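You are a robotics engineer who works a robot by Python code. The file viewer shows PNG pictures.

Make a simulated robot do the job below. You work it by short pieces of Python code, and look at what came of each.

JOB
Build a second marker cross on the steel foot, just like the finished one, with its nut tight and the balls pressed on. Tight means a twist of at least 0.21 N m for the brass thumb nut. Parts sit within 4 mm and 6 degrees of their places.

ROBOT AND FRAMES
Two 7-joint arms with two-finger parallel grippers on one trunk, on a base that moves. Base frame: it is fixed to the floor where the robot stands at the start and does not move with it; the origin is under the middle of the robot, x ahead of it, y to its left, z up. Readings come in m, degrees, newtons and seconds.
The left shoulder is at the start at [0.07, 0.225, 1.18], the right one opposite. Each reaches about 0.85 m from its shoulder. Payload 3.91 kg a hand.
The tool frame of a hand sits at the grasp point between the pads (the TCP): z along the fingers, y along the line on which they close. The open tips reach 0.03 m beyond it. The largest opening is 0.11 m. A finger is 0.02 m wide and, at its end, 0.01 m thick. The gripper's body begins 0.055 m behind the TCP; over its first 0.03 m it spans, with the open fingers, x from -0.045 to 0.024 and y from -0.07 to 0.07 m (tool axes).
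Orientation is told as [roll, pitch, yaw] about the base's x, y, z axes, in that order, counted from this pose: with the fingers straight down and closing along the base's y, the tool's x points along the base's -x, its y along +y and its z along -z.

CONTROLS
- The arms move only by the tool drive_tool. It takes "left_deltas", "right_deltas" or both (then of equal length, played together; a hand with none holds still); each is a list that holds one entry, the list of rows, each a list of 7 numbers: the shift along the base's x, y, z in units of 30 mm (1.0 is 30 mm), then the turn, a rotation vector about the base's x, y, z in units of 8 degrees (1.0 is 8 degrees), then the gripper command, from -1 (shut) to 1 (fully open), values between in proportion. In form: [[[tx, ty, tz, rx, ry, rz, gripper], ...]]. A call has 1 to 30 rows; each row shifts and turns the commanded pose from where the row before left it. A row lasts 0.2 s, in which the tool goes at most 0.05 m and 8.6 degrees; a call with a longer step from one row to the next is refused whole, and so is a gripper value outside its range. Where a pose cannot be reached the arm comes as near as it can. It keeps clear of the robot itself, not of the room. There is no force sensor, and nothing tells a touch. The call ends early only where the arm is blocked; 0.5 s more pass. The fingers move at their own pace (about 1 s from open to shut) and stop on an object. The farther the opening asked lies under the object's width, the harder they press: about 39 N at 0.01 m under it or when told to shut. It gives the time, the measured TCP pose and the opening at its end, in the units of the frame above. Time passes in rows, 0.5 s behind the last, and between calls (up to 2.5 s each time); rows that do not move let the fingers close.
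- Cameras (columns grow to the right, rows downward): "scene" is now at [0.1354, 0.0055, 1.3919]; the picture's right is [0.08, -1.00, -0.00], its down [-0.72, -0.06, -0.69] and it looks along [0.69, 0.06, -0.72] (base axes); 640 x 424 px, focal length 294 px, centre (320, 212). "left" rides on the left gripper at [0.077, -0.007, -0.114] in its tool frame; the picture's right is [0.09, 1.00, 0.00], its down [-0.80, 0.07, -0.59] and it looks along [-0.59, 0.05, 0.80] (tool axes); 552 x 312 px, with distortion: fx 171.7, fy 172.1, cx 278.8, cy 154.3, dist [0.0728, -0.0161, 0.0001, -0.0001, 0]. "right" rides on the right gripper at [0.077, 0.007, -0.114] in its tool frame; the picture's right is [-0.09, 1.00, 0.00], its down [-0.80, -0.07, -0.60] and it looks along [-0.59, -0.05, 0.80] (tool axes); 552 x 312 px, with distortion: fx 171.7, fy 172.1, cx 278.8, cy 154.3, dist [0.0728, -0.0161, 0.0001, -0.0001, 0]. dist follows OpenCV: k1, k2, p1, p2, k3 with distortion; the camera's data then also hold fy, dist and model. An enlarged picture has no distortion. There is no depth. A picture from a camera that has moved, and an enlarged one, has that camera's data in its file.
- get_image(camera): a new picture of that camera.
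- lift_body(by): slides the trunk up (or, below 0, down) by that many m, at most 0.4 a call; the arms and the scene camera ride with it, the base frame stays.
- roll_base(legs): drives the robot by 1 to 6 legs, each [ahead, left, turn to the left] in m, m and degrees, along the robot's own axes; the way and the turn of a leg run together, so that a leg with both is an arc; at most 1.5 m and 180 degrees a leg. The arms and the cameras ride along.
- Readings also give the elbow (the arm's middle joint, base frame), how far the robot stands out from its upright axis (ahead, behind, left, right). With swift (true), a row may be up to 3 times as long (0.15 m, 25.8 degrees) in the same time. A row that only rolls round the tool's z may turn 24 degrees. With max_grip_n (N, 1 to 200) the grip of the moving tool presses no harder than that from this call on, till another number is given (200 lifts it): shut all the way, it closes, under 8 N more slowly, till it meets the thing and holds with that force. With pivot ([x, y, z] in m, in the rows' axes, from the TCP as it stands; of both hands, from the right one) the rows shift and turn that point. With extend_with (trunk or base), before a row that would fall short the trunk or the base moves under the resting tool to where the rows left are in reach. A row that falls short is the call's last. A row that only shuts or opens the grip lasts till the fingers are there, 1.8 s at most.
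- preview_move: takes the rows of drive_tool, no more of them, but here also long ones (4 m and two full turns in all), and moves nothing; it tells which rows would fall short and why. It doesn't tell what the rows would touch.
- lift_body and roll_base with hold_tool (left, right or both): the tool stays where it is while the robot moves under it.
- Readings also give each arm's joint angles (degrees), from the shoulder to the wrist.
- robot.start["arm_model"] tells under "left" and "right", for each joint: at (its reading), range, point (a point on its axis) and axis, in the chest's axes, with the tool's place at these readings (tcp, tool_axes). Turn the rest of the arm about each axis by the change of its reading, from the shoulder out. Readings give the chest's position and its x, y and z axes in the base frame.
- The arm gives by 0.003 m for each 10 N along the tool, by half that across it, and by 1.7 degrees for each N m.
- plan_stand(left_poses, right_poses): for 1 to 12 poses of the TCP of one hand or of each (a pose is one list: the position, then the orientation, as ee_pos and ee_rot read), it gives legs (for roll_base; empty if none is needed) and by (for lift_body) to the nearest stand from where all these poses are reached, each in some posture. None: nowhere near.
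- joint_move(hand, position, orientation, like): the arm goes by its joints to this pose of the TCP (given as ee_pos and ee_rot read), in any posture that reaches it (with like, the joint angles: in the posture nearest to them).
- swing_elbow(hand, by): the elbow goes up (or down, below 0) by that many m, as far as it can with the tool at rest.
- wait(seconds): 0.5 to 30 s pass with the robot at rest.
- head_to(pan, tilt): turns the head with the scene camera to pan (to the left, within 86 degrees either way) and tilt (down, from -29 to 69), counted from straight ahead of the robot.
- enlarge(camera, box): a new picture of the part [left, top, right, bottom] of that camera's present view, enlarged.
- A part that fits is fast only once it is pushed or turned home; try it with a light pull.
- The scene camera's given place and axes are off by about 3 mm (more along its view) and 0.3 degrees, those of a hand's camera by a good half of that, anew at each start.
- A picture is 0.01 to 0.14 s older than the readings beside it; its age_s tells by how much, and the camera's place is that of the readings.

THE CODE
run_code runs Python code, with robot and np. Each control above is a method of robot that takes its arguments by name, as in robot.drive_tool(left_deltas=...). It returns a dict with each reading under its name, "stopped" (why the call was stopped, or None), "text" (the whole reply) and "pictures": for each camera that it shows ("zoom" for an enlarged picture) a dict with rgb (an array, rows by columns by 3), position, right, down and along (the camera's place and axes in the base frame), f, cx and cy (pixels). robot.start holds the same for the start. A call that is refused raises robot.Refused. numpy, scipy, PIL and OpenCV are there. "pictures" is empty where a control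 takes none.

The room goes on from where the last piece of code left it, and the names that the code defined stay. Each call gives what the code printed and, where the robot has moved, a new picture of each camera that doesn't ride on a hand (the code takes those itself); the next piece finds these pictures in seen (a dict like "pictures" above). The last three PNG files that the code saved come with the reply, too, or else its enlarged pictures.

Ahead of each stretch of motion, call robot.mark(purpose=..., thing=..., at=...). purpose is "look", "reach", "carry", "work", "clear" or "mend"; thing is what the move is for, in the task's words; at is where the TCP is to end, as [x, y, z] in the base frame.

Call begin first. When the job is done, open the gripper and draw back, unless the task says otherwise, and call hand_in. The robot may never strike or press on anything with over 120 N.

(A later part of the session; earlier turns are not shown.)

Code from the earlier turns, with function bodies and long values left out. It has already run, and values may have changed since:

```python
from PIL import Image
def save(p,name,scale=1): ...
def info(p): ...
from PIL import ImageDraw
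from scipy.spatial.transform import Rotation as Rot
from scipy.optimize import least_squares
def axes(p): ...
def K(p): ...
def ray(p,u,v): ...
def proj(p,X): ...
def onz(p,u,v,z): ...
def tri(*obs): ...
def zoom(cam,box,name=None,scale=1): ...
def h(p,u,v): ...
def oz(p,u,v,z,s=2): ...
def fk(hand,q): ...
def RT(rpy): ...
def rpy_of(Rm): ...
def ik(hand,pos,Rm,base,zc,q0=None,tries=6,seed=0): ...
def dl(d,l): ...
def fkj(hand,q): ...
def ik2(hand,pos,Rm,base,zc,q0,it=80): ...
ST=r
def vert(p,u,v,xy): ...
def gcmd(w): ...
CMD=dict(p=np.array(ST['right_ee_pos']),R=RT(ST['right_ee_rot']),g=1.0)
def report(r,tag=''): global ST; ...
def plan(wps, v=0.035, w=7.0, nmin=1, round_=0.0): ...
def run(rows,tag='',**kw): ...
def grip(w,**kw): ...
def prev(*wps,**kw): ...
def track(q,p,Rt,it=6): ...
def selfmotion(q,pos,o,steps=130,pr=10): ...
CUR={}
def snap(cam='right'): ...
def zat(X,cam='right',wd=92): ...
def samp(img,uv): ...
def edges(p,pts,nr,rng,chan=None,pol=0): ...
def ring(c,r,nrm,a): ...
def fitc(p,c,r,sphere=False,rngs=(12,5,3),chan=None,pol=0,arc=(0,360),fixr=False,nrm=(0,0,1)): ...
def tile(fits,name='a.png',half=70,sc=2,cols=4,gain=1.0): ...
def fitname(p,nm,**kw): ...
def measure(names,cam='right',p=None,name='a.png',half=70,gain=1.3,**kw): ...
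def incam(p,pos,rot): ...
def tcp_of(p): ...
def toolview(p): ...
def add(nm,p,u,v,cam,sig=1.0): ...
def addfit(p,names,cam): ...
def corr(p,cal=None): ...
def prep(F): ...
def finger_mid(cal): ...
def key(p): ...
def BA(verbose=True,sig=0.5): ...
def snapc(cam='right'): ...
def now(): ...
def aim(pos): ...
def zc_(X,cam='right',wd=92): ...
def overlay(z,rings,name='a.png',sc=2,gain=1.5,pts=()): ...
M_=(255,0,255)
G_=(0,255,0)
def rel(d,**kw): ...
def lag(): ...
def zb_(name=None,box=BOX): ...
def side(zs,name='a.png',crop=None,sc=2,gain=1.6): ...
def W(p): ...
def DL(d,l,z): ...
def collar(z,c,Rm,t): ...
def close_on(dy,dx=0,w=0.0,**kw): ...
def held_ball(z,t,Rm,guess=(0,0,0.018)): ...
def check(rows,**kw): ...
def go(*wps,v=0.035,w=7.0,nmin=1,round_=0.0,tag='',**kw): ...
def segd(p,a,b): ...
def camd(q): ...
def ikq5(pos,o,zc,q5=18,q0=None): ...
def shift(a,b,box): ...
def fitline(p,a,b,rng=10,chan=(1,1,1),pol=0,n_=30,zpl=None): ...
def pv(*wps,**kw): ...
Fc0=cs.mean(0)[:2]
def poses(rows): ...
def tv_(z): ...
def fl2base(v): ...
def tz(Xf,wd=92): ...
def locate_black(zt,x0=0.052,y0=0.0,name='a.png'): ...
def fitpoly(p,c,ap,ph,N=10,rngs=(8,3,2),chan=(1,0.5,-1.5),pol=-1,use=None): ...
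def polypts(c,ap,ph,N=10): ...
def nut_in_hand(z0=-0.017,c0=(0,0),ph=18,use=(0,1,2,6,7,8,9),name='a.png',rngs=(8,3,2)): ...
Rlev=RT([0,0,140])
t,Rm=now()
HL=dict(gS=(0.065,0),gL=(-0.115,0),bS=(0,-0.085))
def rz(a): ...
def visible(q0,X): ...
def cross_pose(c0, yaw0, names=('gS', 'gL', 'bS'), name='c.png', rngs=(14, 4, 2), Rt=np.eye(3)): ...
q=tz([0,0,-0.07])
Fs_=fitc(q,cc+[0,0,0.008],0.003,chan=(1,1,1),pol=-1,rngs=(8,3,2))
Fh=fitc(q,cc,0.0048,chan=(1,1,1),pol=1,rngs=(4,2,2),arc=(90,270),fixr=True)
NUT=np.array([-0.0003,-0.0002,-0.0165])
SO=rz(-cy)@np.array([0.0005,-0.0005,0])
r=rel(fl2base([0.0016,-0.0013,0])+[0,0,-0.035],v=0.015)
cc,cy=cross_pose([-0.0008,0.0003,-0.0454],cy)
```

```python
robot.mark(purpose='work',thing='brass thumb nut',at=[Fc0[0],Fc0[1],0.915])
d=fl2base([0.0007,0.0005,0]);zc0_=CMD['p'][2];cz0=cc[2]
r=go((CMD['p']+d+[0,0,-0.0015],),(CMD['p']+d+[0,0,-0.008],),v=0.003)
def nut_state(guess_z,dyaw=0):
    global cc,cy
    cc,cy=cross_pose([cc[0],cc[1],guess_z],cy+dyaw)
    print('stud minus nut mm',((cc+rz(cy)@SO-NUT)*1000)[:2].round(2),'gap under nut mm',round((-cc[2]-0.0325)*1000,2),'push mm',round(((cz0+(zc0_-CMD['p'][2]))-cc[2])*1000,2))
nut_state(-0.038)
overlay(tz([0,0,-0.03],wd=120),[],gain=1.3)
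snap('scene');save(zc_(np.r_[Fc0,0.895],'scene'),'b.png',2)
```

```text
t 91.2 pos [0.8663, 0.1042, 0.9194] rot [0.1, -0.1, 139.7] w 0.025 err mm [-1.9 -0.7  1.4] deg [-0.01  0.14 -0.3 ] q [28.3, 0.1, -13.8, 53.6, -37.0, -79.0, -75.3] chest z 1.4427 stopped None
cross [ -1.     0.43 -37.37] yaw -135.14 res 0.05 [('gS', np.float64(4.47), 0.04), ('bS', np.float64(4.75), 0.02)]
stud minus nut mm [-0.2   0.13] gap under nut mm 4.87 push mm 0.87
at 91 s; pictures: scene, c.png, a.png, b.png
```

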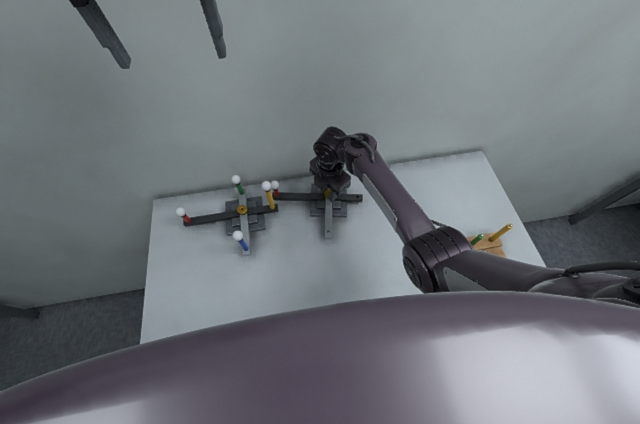

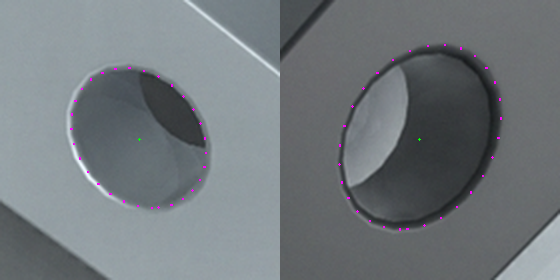

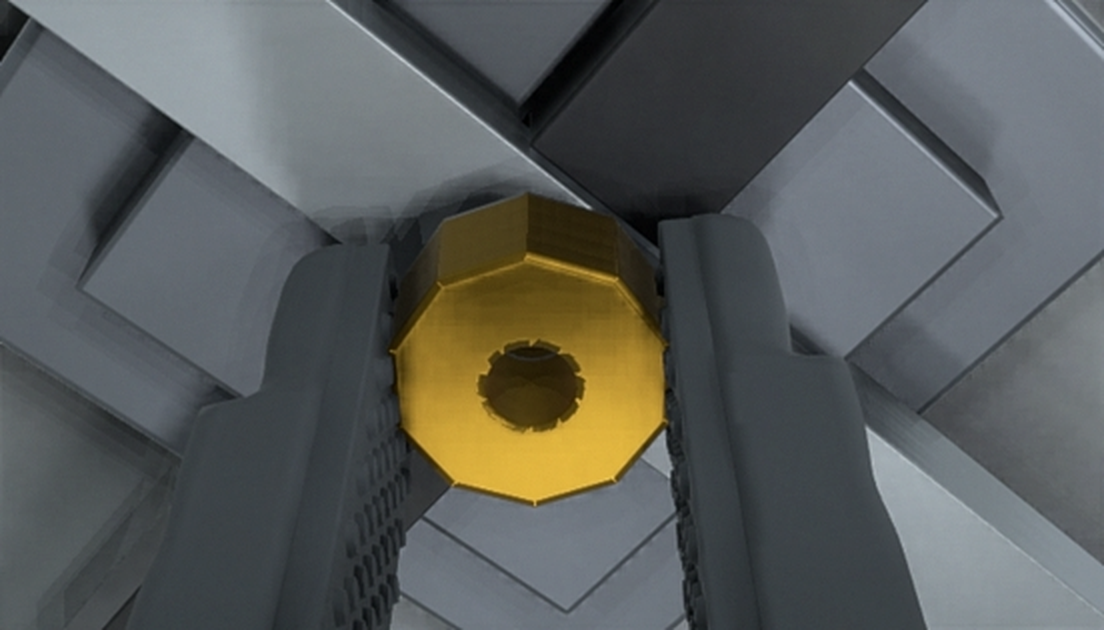

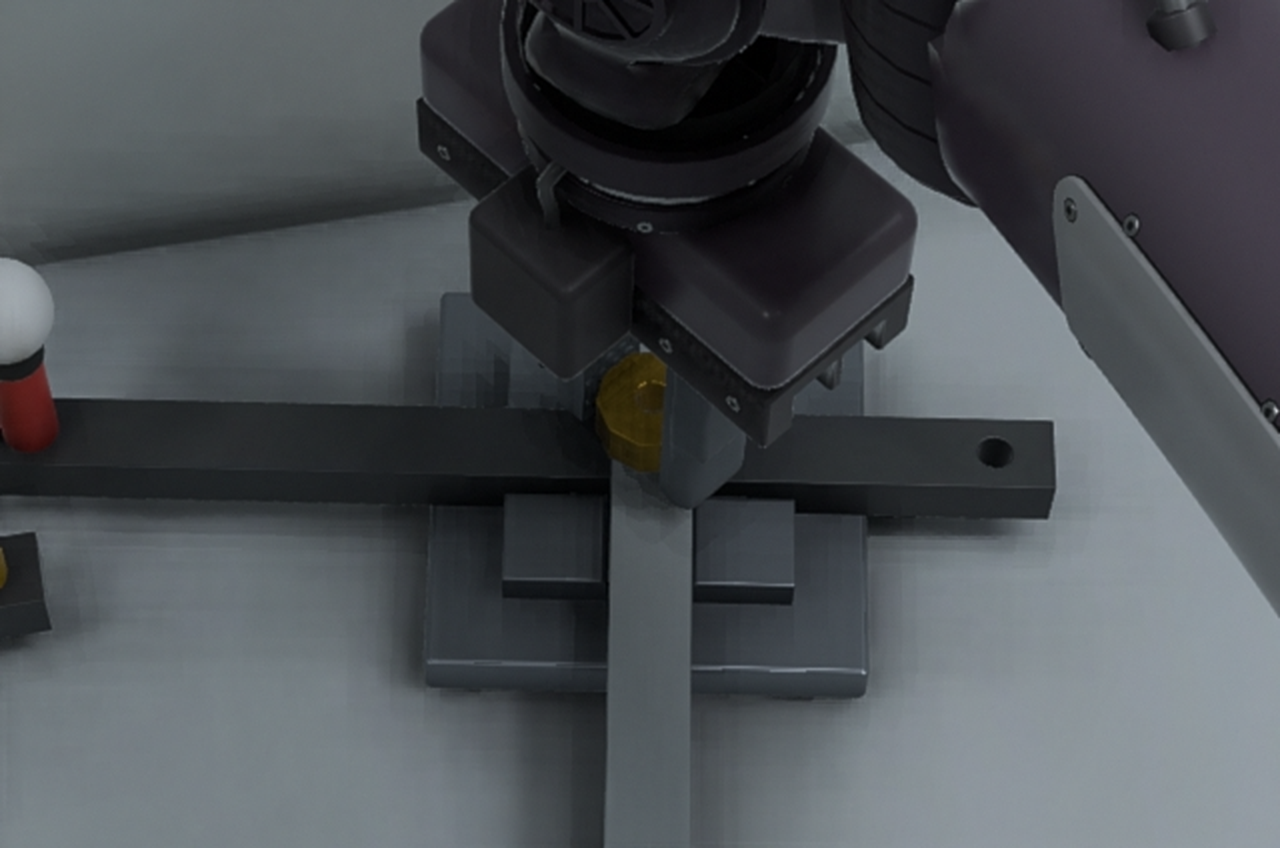

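```python
YAW=140.0
def turn(a,dz=0.0,step=20.0,**kw):
    # a < 0 is clockwise from above
    global YAW
    if dz: step=min(step,8.4)
    N=int(np.ceil(abs(a)/step));rows=[[0,0,dz/N/0.03,0,0,a/N/8,CMD['g']] for _ in range(N)]
    tx=check(rows)
    if not tx.startswith('every row is in reach'): raise RuntimeError(tx)
    r=run(rows,'turn',**kw);YAW+=a
    for ln in r['text'].split('\n'):
        if 'out of reach' in ln or 'blocked' in ln or 'allow' in ln: print('!!',ln)
    return r
r=rel([0,0,-0.0012],v=0.003);nut_state(cc[2])
r=turn(-90,step=15);nut_state(cc[2]+0.0004,90);print('foot yaw',round(YAW+cy,2))
overlay(tz([0,0,-0.03],wd=120),[],gain=1.3)
```

```text
t 91.6 pos [0.8663, 0.1042, 0.9194] rot [0.1, -0.1, 139.8] w 0.025 err mm [-1.9 -0.7  2.6] deg [-0.01  0.14 -0.2 ] q [28.4, 0.1, -13.8, 53.4, -36.9, -78.9, -75.4] chest z 1.4425 stopped None
cross [ -1.     0.42 -37.33] yaw -135.16 res 0.0 [('gS', np.float64(4.45), 0.04), ('bS', np.float64(4.73), 0.02)]
stud minus nut mm [-0.2   0.12] gap under nut mm 4.83 push mm 2.03
turn t 93.2 pos [0.8674, 0.1042, 0.9183] rot [0.1, 0.0, 50.2] w 0.025 err mm [-0.8 -0.7  1.5] deg [0.06 0.08 0.2 ] q [23.4, -6.0, -11.7, 58.4, 4.9, -82.2, -26.1] chest z 1.4426 stopped None
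!! right joints allow a turn about the tool's z of: [30.0, -290.0]
cross [ -1.97   0.67 -36.93] yaw -45.16 res 0.0 [('bS', np.float64(4.61), 0.03)]
stud minus nut mm [-1.17  1.37] gap under nut mm 4.43 push mm 1.63
foot yaw 4.84
at 93 s; pictures: scene, c.png, a.png
```

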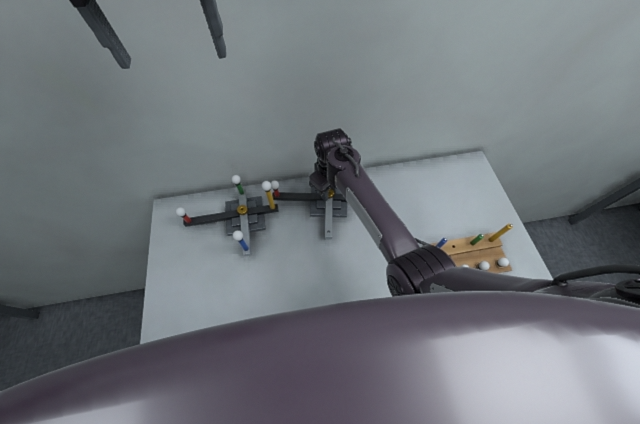

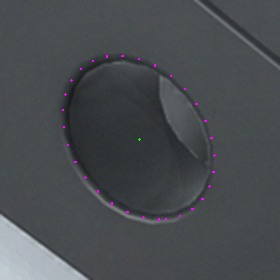

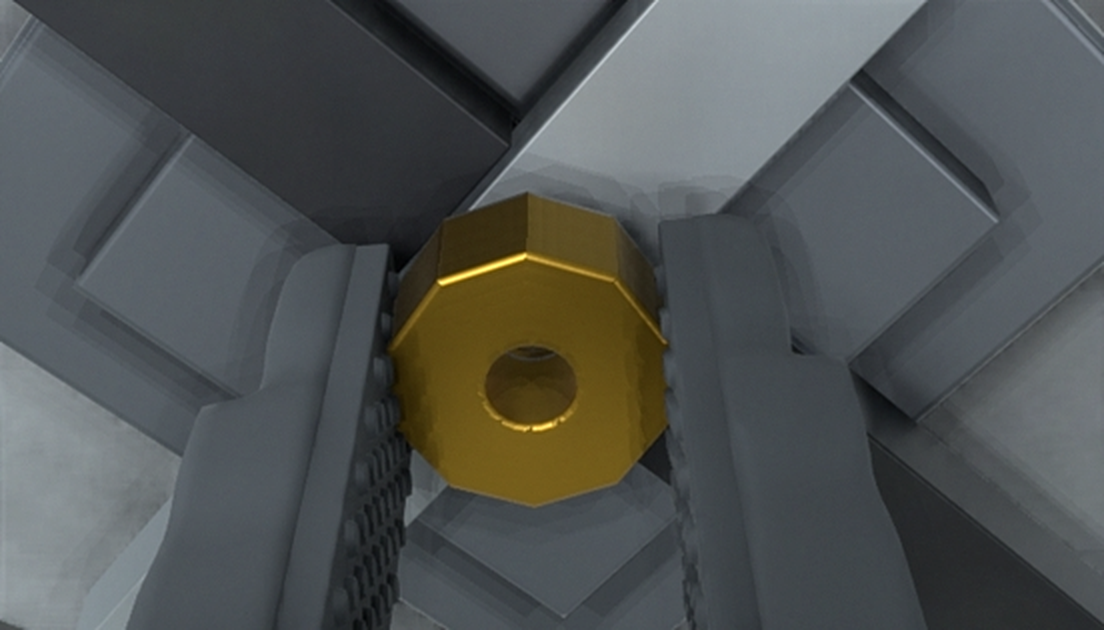

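```python
SEG=[]
for s in (-1,1):
    SEG+=[((0.014,s*0.0098,0),(0.077,s*0.0098,0)),((-0.127,s*0.0098,0),(-0.014,s*0.0098,0)),((s*0.0098,-0.097,0),(s*0.0098,-0.014,0)),((s*0.0098,0.014,0),(s*0.0098,0.14,0))]
SEG+=[((0.0797,-0.008,0),(0.0797,0.008,0)),((-0.1297,-0.008,0),(-0.1297,0.008,0)),((-0.008,-0.0997,0),(0.008,-0.0997,0))]
for s in (-1,1):
    for k in (-1,1):
        SEG+=[((s*0.0354,k*0.018,-0.0065),(s*0.0354,k*0.034,-0.0065)),((k*0.018,s*0.0354,-0.0065),(k*0.034,s*0.0354,-0.0065)),((s*0.0545,k*0.022,-0.0168),(s*0.0545,k*0.052,-0.0168)),((k*0.022,s*0.0545,-0.0168),(k*0.052,s*0.0545,-0.0168))]
MP=[];MT=[]
for a,b in SEG:
    a=np.array(a);b=np.array(b);L_=np.linalg.norm(b-a)
    for s in np.linspace(0,1,max(3,int(L_/0.003))): MP.append(a+s*(b-a));MT.append((b-a)/L_)
MP=np.array(MP);MT=np.array(MT)
def cross_edges(c0,yaw0,name='a.png',Rt=np.eye(3),half=40):
    snap();q0=tv_(dict(CUR['right'],cam='right'));x=np.r_[np.array(c0)*1000,yaw0]
    Z=[]
    for bx in ([130,0,290,90],[270,0,430,90],[110,85,270,175],[280,85,440,175]):
        z=zoom('right',bx);z['cam']='right';Z.append(tv_(z))
    def pts(x): return x[:3]/1000+MP@(Rt@rz(x[3])).T
    for rng in (7,3,2):
        P=pts(x);Tn=MT@(Rt@rz(x[3])).T;uv0=proj(q0,P);vis=(uv0[:,1]<166-(uv0[:,0]-278)*0.05)&~((np.abs(uv0[:,0]-278)<half+(uv0[:,1]-112)*0.35)&(uv0[:,1]>108));D=[]
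        for z in Z:
            uv=proj(z,P);ok=vis&(uv[:,0]>8)&(uv[:,0]<544)&(uv[:,1]>8)&(uv[:,1]<306)
            if ok.sum()<2: continue
            tg=proj(z,P+Tn*1e-4)-uv;nr=np.c_[tg[:,1],-tg[:,0]];nr/=np.linalg.norm(nr,axis=1)[:,None]
            E,g,k=edges(z,uv[ok],nr[ok],rng);k&=g>3;D.append((z,np.where(ok)[0][k],E[k],nr[ok][k]))
        f=lambda x:np.concatenate([((np.atleast_2d(proj(z,pts(x)[i]))-E)*nr).sum(1) for z,i,E,nr in D if len(i)])
        s=least_squares(f,x,loss='cauchy',f_scale=0.6);x=s.x
    print('cross',x[:3].round(2),'yaw',round(x[3],2),'n',len(s.fun),'mad px',round(float(np.median(np.abs(s.fun))),2))
    if name:
        im=Image.fromarray(np.asarray(CUR['right']['rgb']).astype(np.uint8)).crop((100,0,450,190)).resize((1400,760),Image.LANCZOS);d=ImageDraw.Draw(im)
        for u_,v_ in (proj(q0,pts(x)[vis])-[100,0])*4: d.ellipse([u_-1,v_-1,u_+1,v_+1],fill=M_)
        im.save(name)
    return x[:3]/1000,x[3]
cc,cy=cross_edges([-0.001,0,-0.037],-45.2)
for a in (-60,-100,-160):
    N=int(abs(a)/15);print(a,check([[0,0,0,0,0,a/N/8,-1]]*N))
```

```text
cross [ -1.29  -0.16 -37.29] yaw -45.66 n 199 mad px 0.23
-60 every row is in reach
-100 every row is in reach
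-160 every row is in reach
at 93 s; pictures: scene, a.png
```

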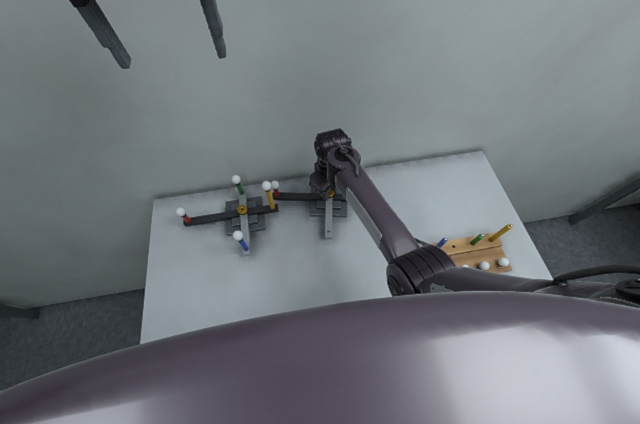

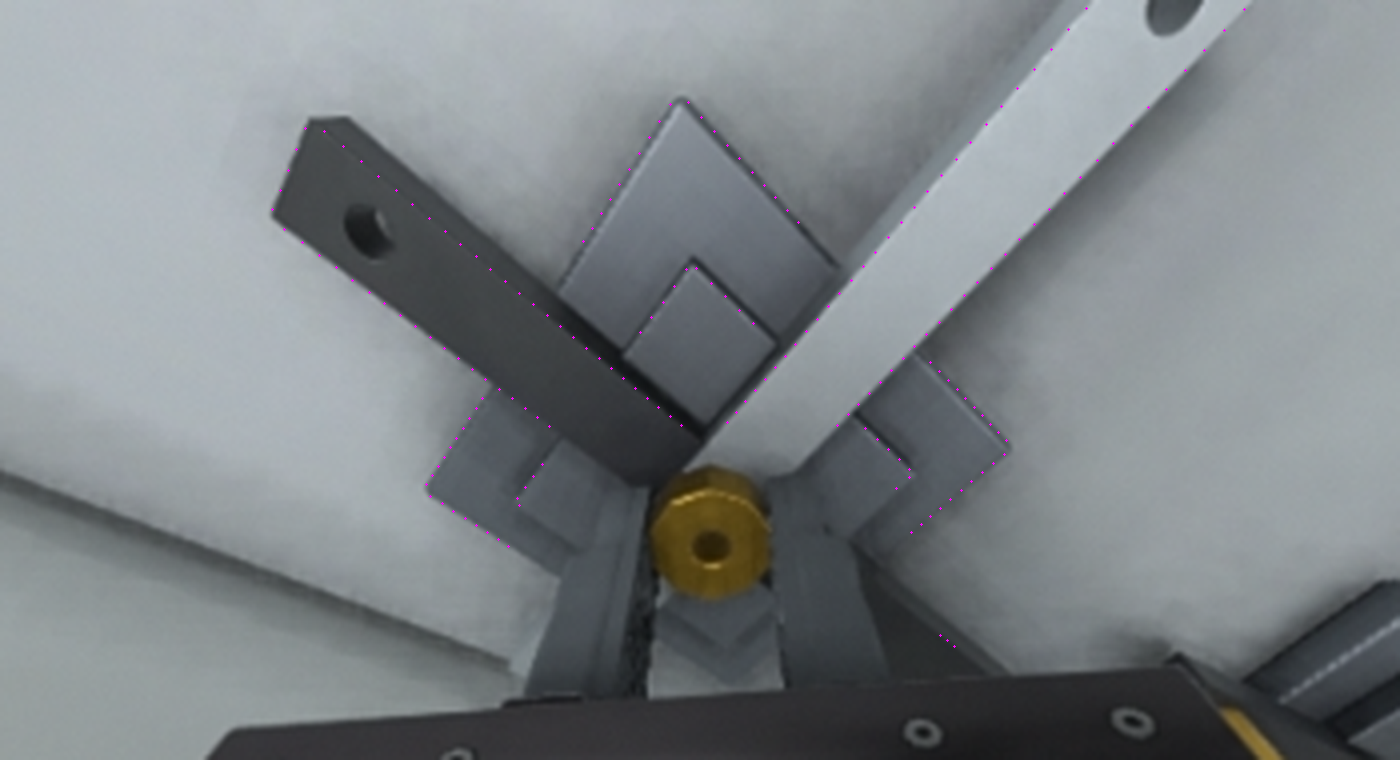

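```python
def nut_state(dyaw=0,dz=0.0):
    global cc,cy
    cc,cy=cross_edges([-0.0005,0,cc[2]+dz],cy+dyaw)
    print('gap mm',round((-cc[2]-0.0325)*1000,2),'push mm',round(((cz0+(zc0_-CMD['p'][2]))-cc[2])*1000,2),'yaw cmd',YAW,'cmd+cross',round(YAW+cy,2),'read+cross',round((ST['right_ee_rot'][2]+cy+180)%360-180,2))
r=turn(-160,step=18);nut_state(160,0.0005)
overlay(tz([0,0,-0.03],wd=120),[],gain=1.3,name='b.png')
```

```text
turn t 95.3 pos [0.8666, 0.1021, 0.9184] rot [0.1, -0.2, -110.2] w 0.025 err mm [-1.6 -2.8  1.6] deg [-0.22 -0.03 -0.2 ] q [24.1, -9.2, -11.5, 56.5, 25.1, -80.9, 115.5] chest z 1.4417 stopped None
!! right joints allow a turn about the tool's z of: [0.0, -360.0]
cross [ -1.38   0.06 -35.44] yaw 114.52 n 168 mad px 0.34
gap mm 2.94 push mm 0.14 yaw cmd -110.0 cmd+cross 4.52 read+cross 4.32
at 95 s; pictures: scene, a.png, b.png
```

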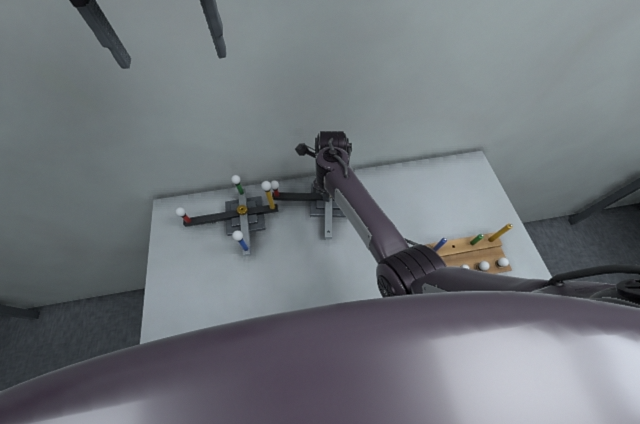

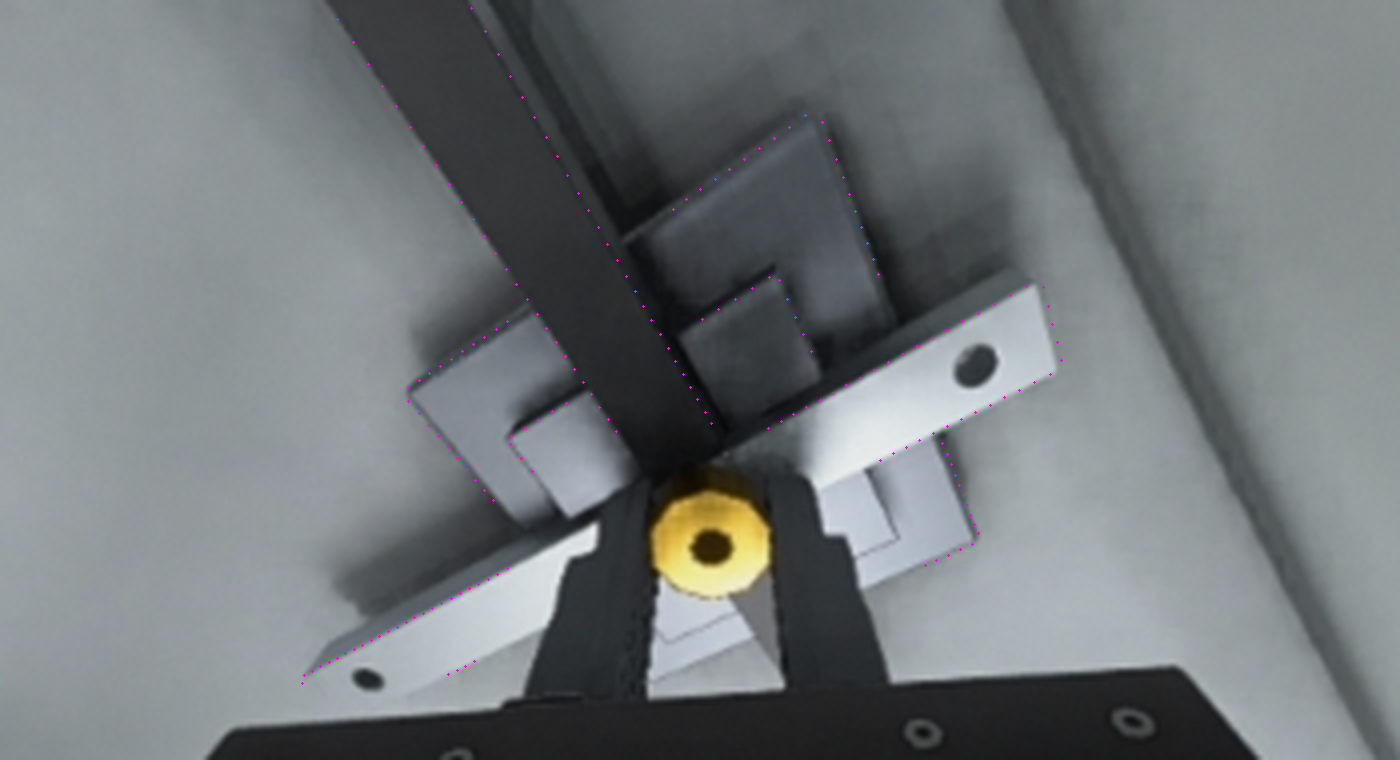

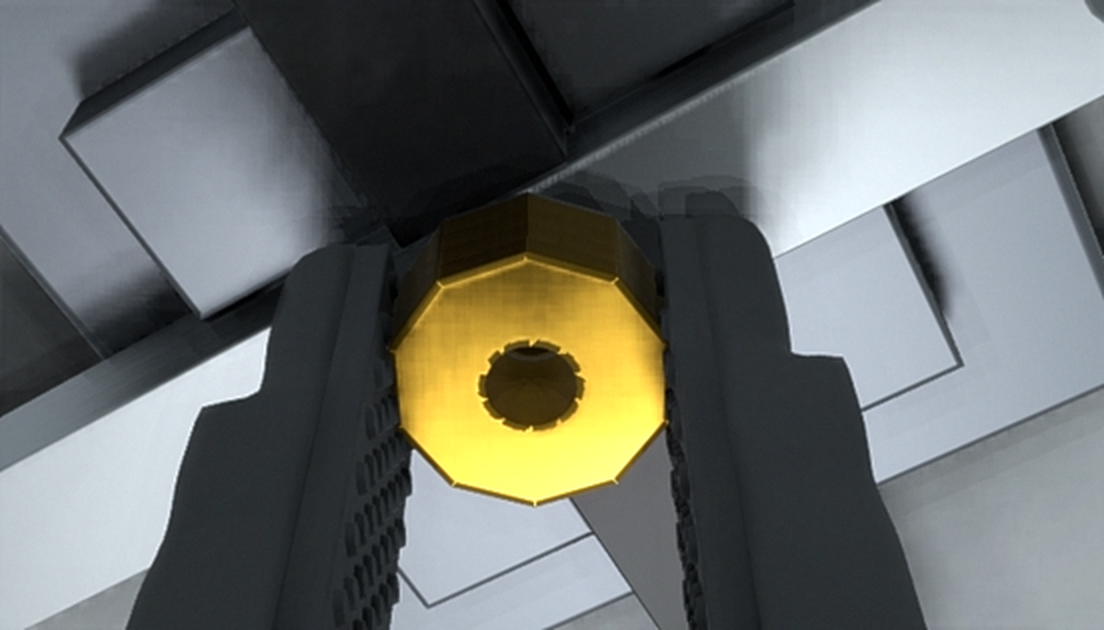

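```python
def visible(q0,X):
    u,v=proj(q0,X);return 12<u<540 and 10<v<172-(u-278)*0.055 and not (228<u<328 and v>112)
cross_pose(cc,cy,name='c.png',rngs=(8,3,2))
r=grip(0.038)
r=turn(252,step=23);nut_state(-252)
c,ph,_=nut_in_hand(z0=-0.0165,ph=14,name='b.png')
cross_pose(cc,cy,name=None,rngs=(8,3,2))
```

```text
cross [ -0.13  -0.04 -37.58] yaw 114.49 res 0.16 [('gS', np.float64(4.6), 0.03), ('gL', np.float64(4.44), 0.05)]
grip t 97.4 pos [0.8667, 0.103, 0.9167] rot [0.0, -0.1, -110.2] w 0.0382 err mm [-1.5 -1.9 -0.1] deg [-0.09  0.03 -0.2 ] q [24.1, -9.3, -11.4, 56.2, 25.2, -80.7, 115.4] chest z 1.4428 stopped None
turn t 100.2 pos [0.8671, 0.1026, 0.9167] rot [0.1, 0.1, 141.9] w 0.0382 err mm [-1.1 -2.3 -0.1] deg [-0.14 -0.02 -0.1 ] q [45.4, 8.6, -44.5, 40.7, -66.5, -51.6, -34.5] chest z 1.4425 stopped None
!! right joints allow a turn about the tool's z of: [260.0, -200.0]
cross [  0.71  -0.43 -36.69] yaw -137.49 n 141 mad px 0.22
gap mm 4.19 push mm 1.39 yaw cmd 142.0 cmd+cross 4.51 read+cross 4.41
nut [ 0.0013 -0.0006 -0.0165] ap 12.96 ph 13.5 mad 0.03 scaled [ 0.0034 -0.0008 -0.02  ] hole [ 0.0013 -0.0009 -0.0165] 5.11
cross [  0.54  -0.26 -36.43] yaw -137.32 res 0.02 [('gS', np.float64(4.46), 0.03), ('bS', np.float64(4.74), 0.02)]
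at 100 s; pictures: scene, c.png, a.png, b.png
```

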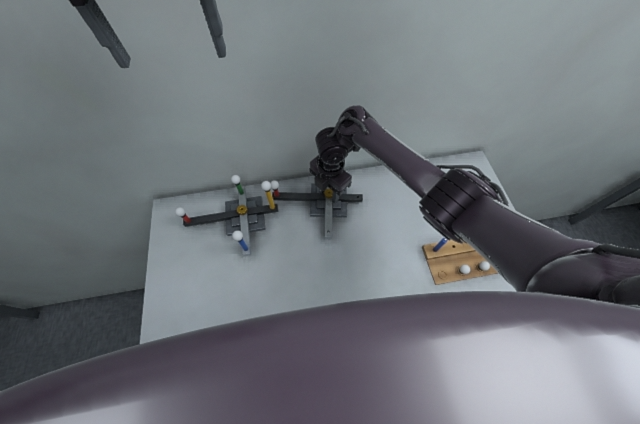

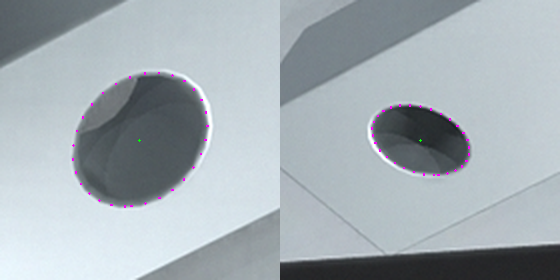

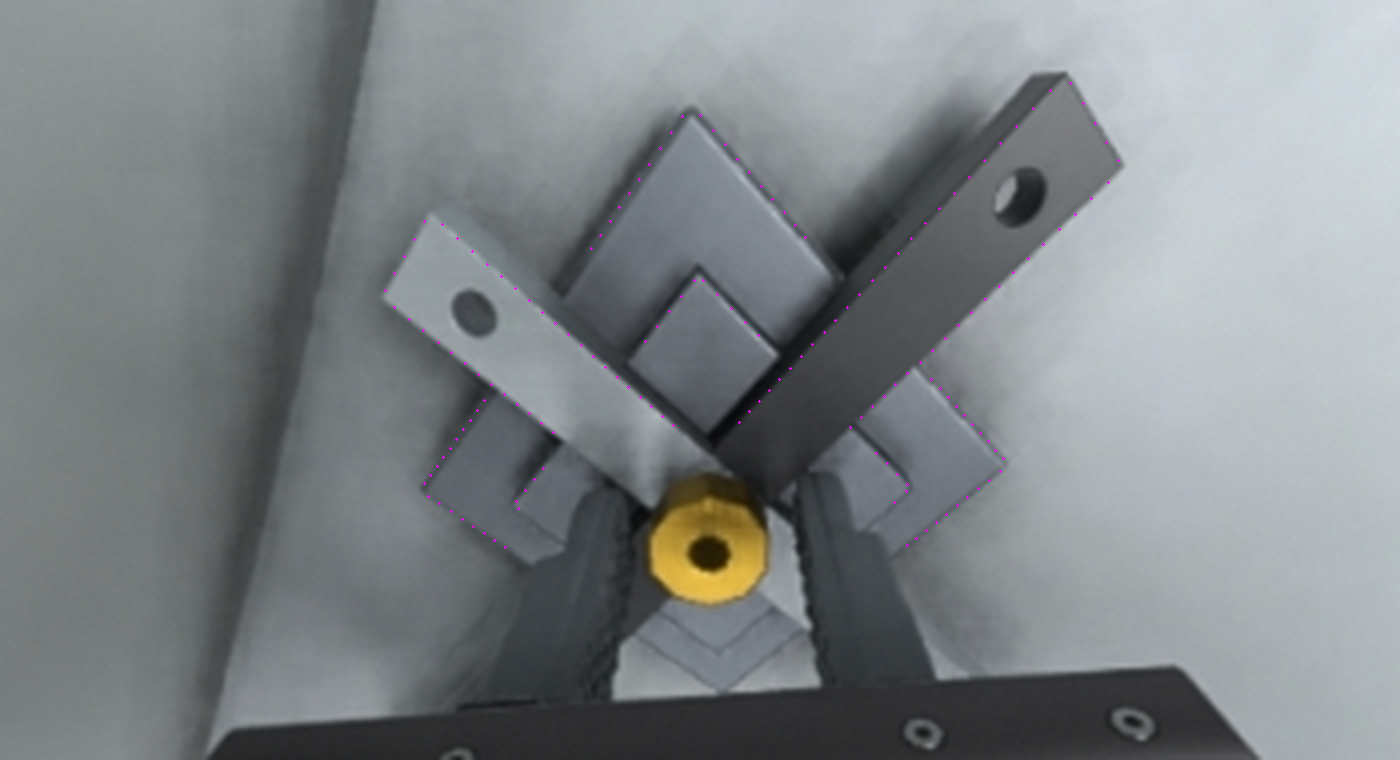

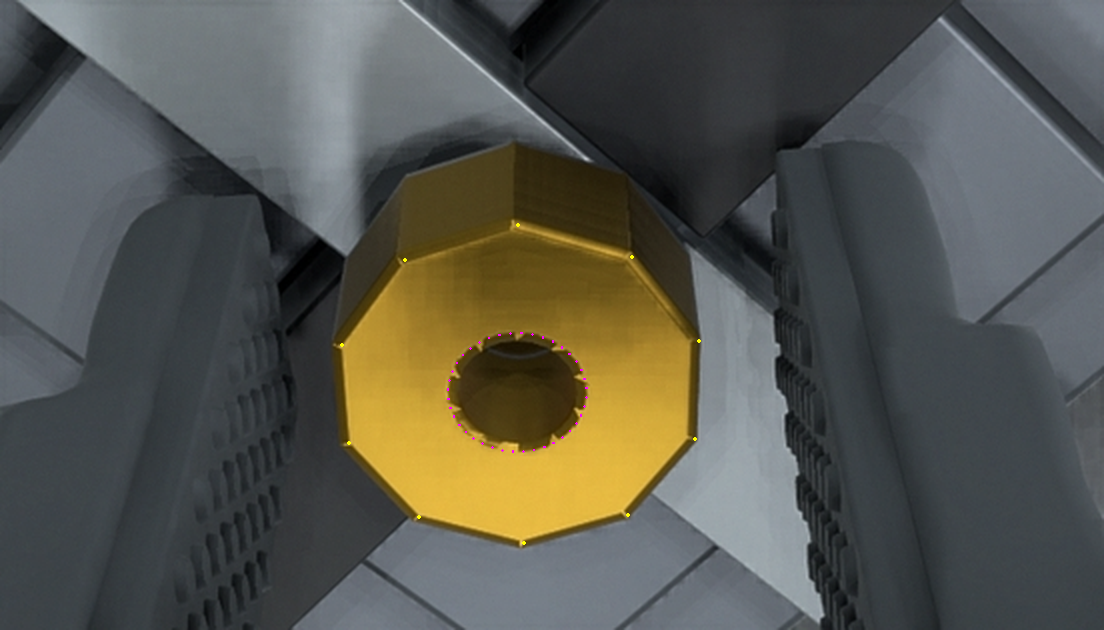

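```python
def nut_height(tag=''):
    # height of the nut's top over the bars, from the hand camera (fingers open or shut), at the wound-back pose
    global cc,cy
    cc,cy=cross_pose(cc,4.55-YAW if abs(((cy-(4.55-YAW))+180)%360-180)>15 else cy,name=None,rngs=(10,4,2))
    st=cc+rz(cy)@SO;q=tz([st[0],st[1],cc[2]+0.014]);g=np.array([st[0]+0.0002,st[1],cc[2]+HN])
    Fn=fitc(q,g,0.0050,rngs=(7,3,2));c,ap,ph,m=fitpoly(q,Fn['c'],0.013,PH,use=(0,1,2,6,7,8,9),rngs=(5,3,2))
    o=np.array(q['position']);k=(st[0]+0.0002-o[0])/(c[0]-o[0]);c2=o+(c-o)*k
    print(tag,'nut',(c2*1000).round(2),'hole',(Fn['c']*1000).round(2),'ap',round(ap*1000,2),'ph',round(ph,1),'top over bars mm',round((c2[2]-cc[2])*1000,2),'foot yaw',round(YAW+cy,2))
    overlay(q,[(Fn['c'],Fn['r'],M_)],pts=polypts(c,ap,ph),gain=1.3,name='b.png');return c2,ph
HN=0.020;PH=14
def stroke(d,a=-252,dz=-0.0009,step=21):
    global YAW
    N=int(np.ceil(abs(a)/step));d=fl2base([d[0],d[1],0])
    rows=[[*(d/0.03),0,0,0,CMD['g']],[0,0,0,0,0,0,-1],[0,0,dz/0.03,0,0,0,-1]]+[[0,0,0,0,0,a/N/8,-1] for _ in range(N)]
    tx=check(rows)
    if not tx.startswith('every row is in reach'): raise RuntimeError(tx)
    r=run(rows,'stroke');YAW+=a
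    for ln in r['text'].split('\n'):
        if 'out of reach' in ln or 'blocked' in ln: print('!!',ln)
    return r
c2,ph=nut_height('before')
r=stroke(c2[:2]-[-0.0003,-0.0002])
cc,cy=cross_pose([-0.0002,0,cc[2]+0.0009],cy+252,name=None,rngs=(10,4,2));print('foot yaw',YAW+cy)
overlay(tz([0,0,-0.03],wd=120),[],gain=1.3)
```

```text
cross [  0.56  -0.24 -36.44] yaw -137.3 res 0.02 [('gS', np.float64(4.47), 0.04), ('bS', np.float64(4.74), 0.02)]
before nut [  1.24  -0.91 -16.22] hole [  1.3   -0.92 -16.44] ap 12.72 ph 13.7 top over bars mm 20.22 foot yaw 4.7
stroke t 104.0 pos [0.8663, 0.1021, 0.9154] rot [0.0, -0.3, -110.7] w 0.0269 err mm [-1.2 -4.3 -0.5] deg [-0.28  0.1  -0.7 ] q [23.9, -8.8, -11.7, 56.8, 23.2, -81.2, 117.8] chest z 1.4414 stopped None
cross [ -1.05   0.12 -36.29] yaw 115.18 res 0.06 [('gS', np.float64(4.67), 0.03), ('gL', np.float64(4.47), 0.05)]
foot yaw 5.179996356149772
at 104 s; pictures: scene, b.png, a.png
```

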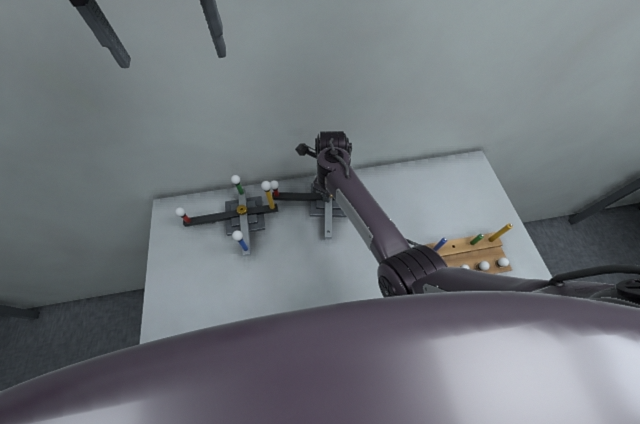

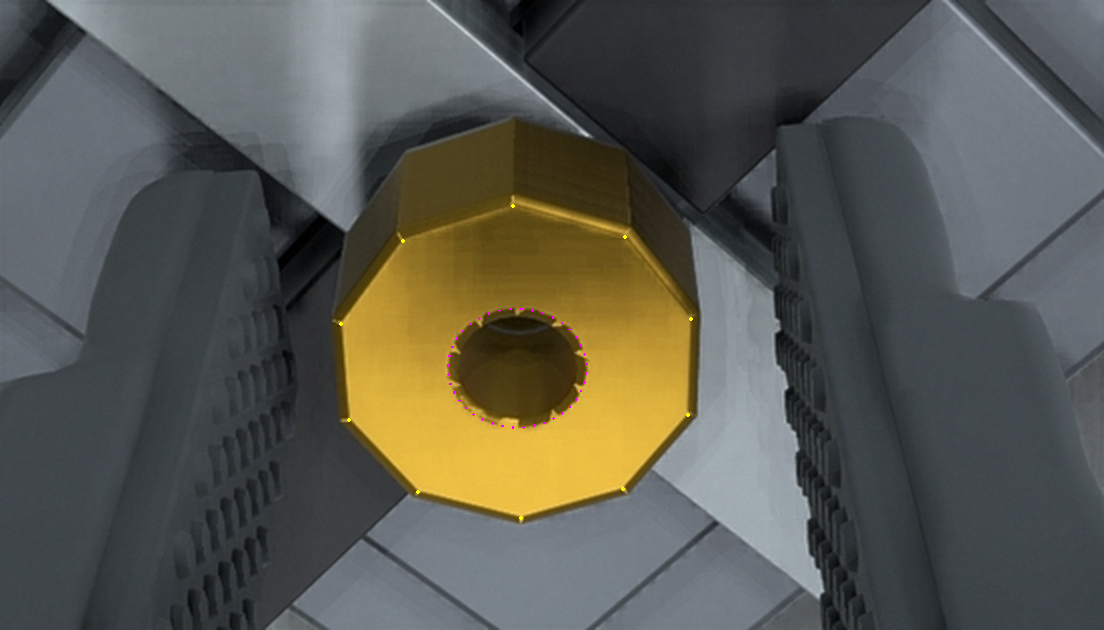

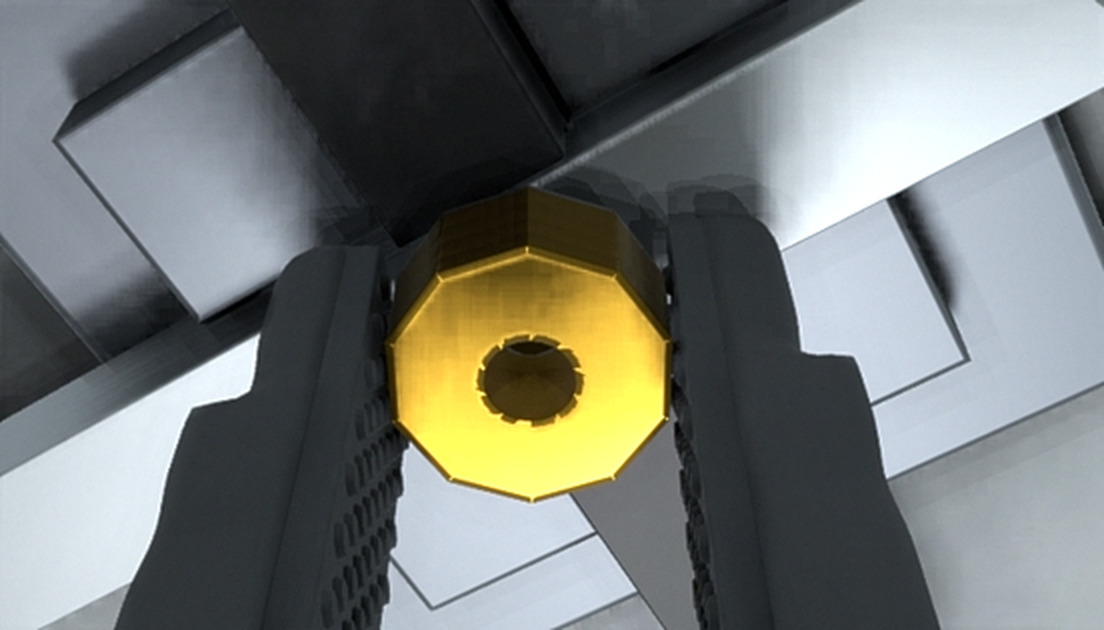

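```python
print(r['text'])
c,ph,q=nut_in_hand(z0=-0.0165,ph=14,name='a.png',rngs=(10,4,2))
snap('scene');save(zc_(np.r_[Fc0,0.895],'scene'),'b.png',2)
snap('left');zl=zc_(np.r_[Fc0,0.895],'left');save(zl,'c.png',2)
```

```text
time_s: 104.0
left_ee_pos: [0.7522, 0.3057, 1.4189]
left_ee_rot: [0.1, 0.1, 15.9]
left_gripper_width: 0.1102
left_joint angles: [141.3, 17.2, -121.8, 84.9, -84.2, 48.8, 146.0]
left_elbow: [0.4691, 0.4161, 1.6615]
right_ee_pos: [0.8663, 0.1021, 0.9154]
right_ee_rot: [0.0, -0.3, -110.7]
right_gripper_width: 0.0269
right_joint angles: [23.9, -8.8, -11.7, 56.8, 23.2, -81.2, 117.8]
right_elbow: [0.5467, -0.0508, 1.1821]
right joints allow a turn about the tool's z of: [0.0, -360.0]
trunk travel left (down, up): [-0.938, 0.002]
robot x, y, heading: [0.3008, 0.0606, 15.8]
stands out: [0.632, 0.265, 0.374, 0.288]
chest position: [0.3064, 0.0617, 1.4414]
chest axes: [[0.962, 0.2731, -0.0043], [-0.2731, 0.962, 0.0005], [0.0043, 0.0007, 1.0]]
head pan, tilt: [-10.0, 62.0]
nut [-0.0007 -0.0002 -0.0165] ap 12.8 ph 13.4 mad 0.07 scaled [ 0.0024 -0.0006 -0.0217] hole [-0.0009 -0.0002 -0.0165] 5.07
at 104 s; pictures: a.png, b.png, c.png
```

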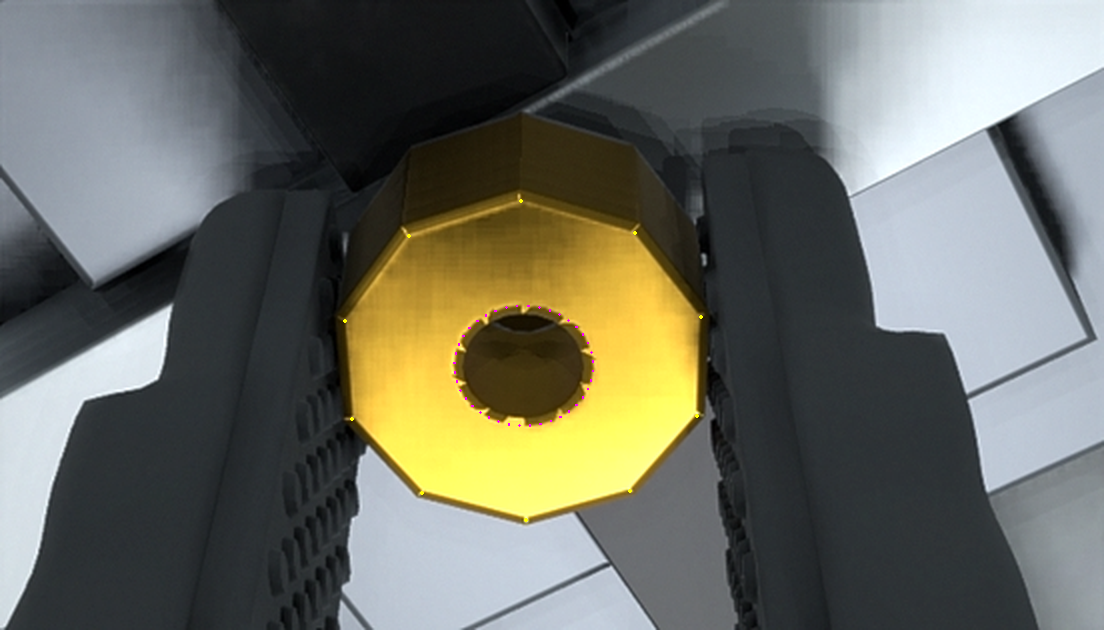

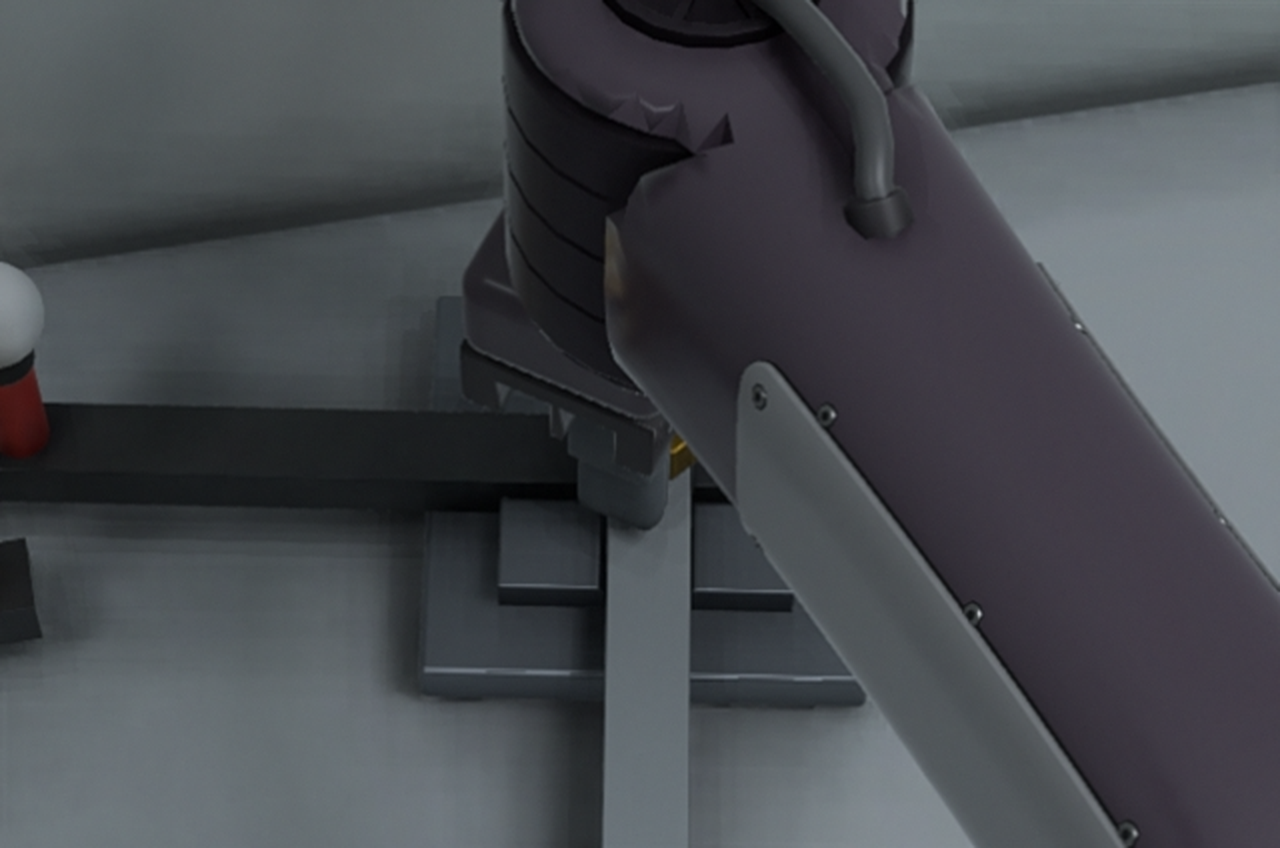

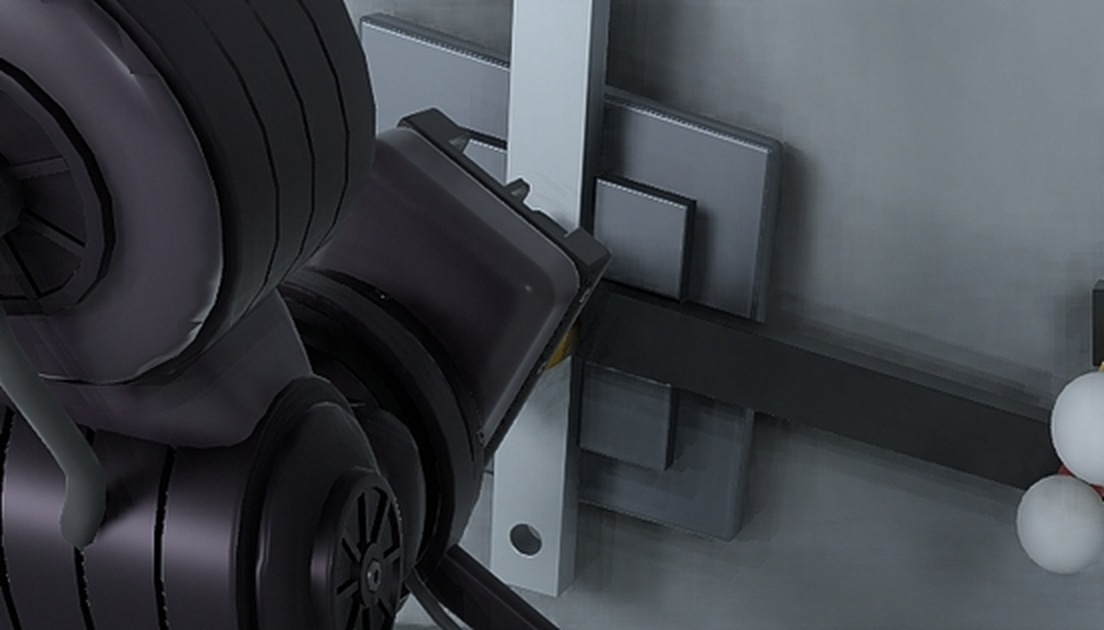

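```python
r=grip(0.038)
r=turn(247.5,step=23)
PH=18;HN=0.0195;cy=4.6-YAW;cc=np.array([0,0,-0.036])
c2,ph=nut_height('after 2')
def scene_nut():
    snap('scene');z=zc_(np.r_[Fc0,0.89],'scene');save(z,'a.png',2);return z
zs_=scene_nut()
```

```text
grip t 105.0 pos [0.8659, 0.1052, 0.9165] rot [-0.1, -0.3, -110.4] w 0.038 err mm [-1.6 -1.2  0.6] deg [-0.25  0.2  -0.4 ] q [24.0, -9.0, -11.8, 56.5, 23.2, -81.2, 117.7] chest z 1.4417 stopped None
turn t 107.8 pos [0.8663, 0.1049, 0.9162] rot [0.1, 0.0, 137.6] w 0.038 err mm [-1.2 -1.5  0.3] deg [-0.07  0.07  0.1 ] q [45.2, 8.4, -44.5, 40.3, -65.8, -51.4, -30.6] chest z 1.4424 stopped None
!! right joints allow a turn about the tool's z of: [250.0, -200.0]
cross [ -1.18  -0.31 -36.  ] yaw -133.43 res 0.04 [('gS', np.float64(4.48), 0.03), ('bS', np.float64(4.6), 0.05)]
after 2 nut [ -0.47  -0.21 -16.54] hole [ -0.54  -0.19 -16.5 ] ap 12.81 ph 16.9 top over bars mm 19.46 foot yaw 4.07
at 108 s; pictures: scene, b.png, a.png
```

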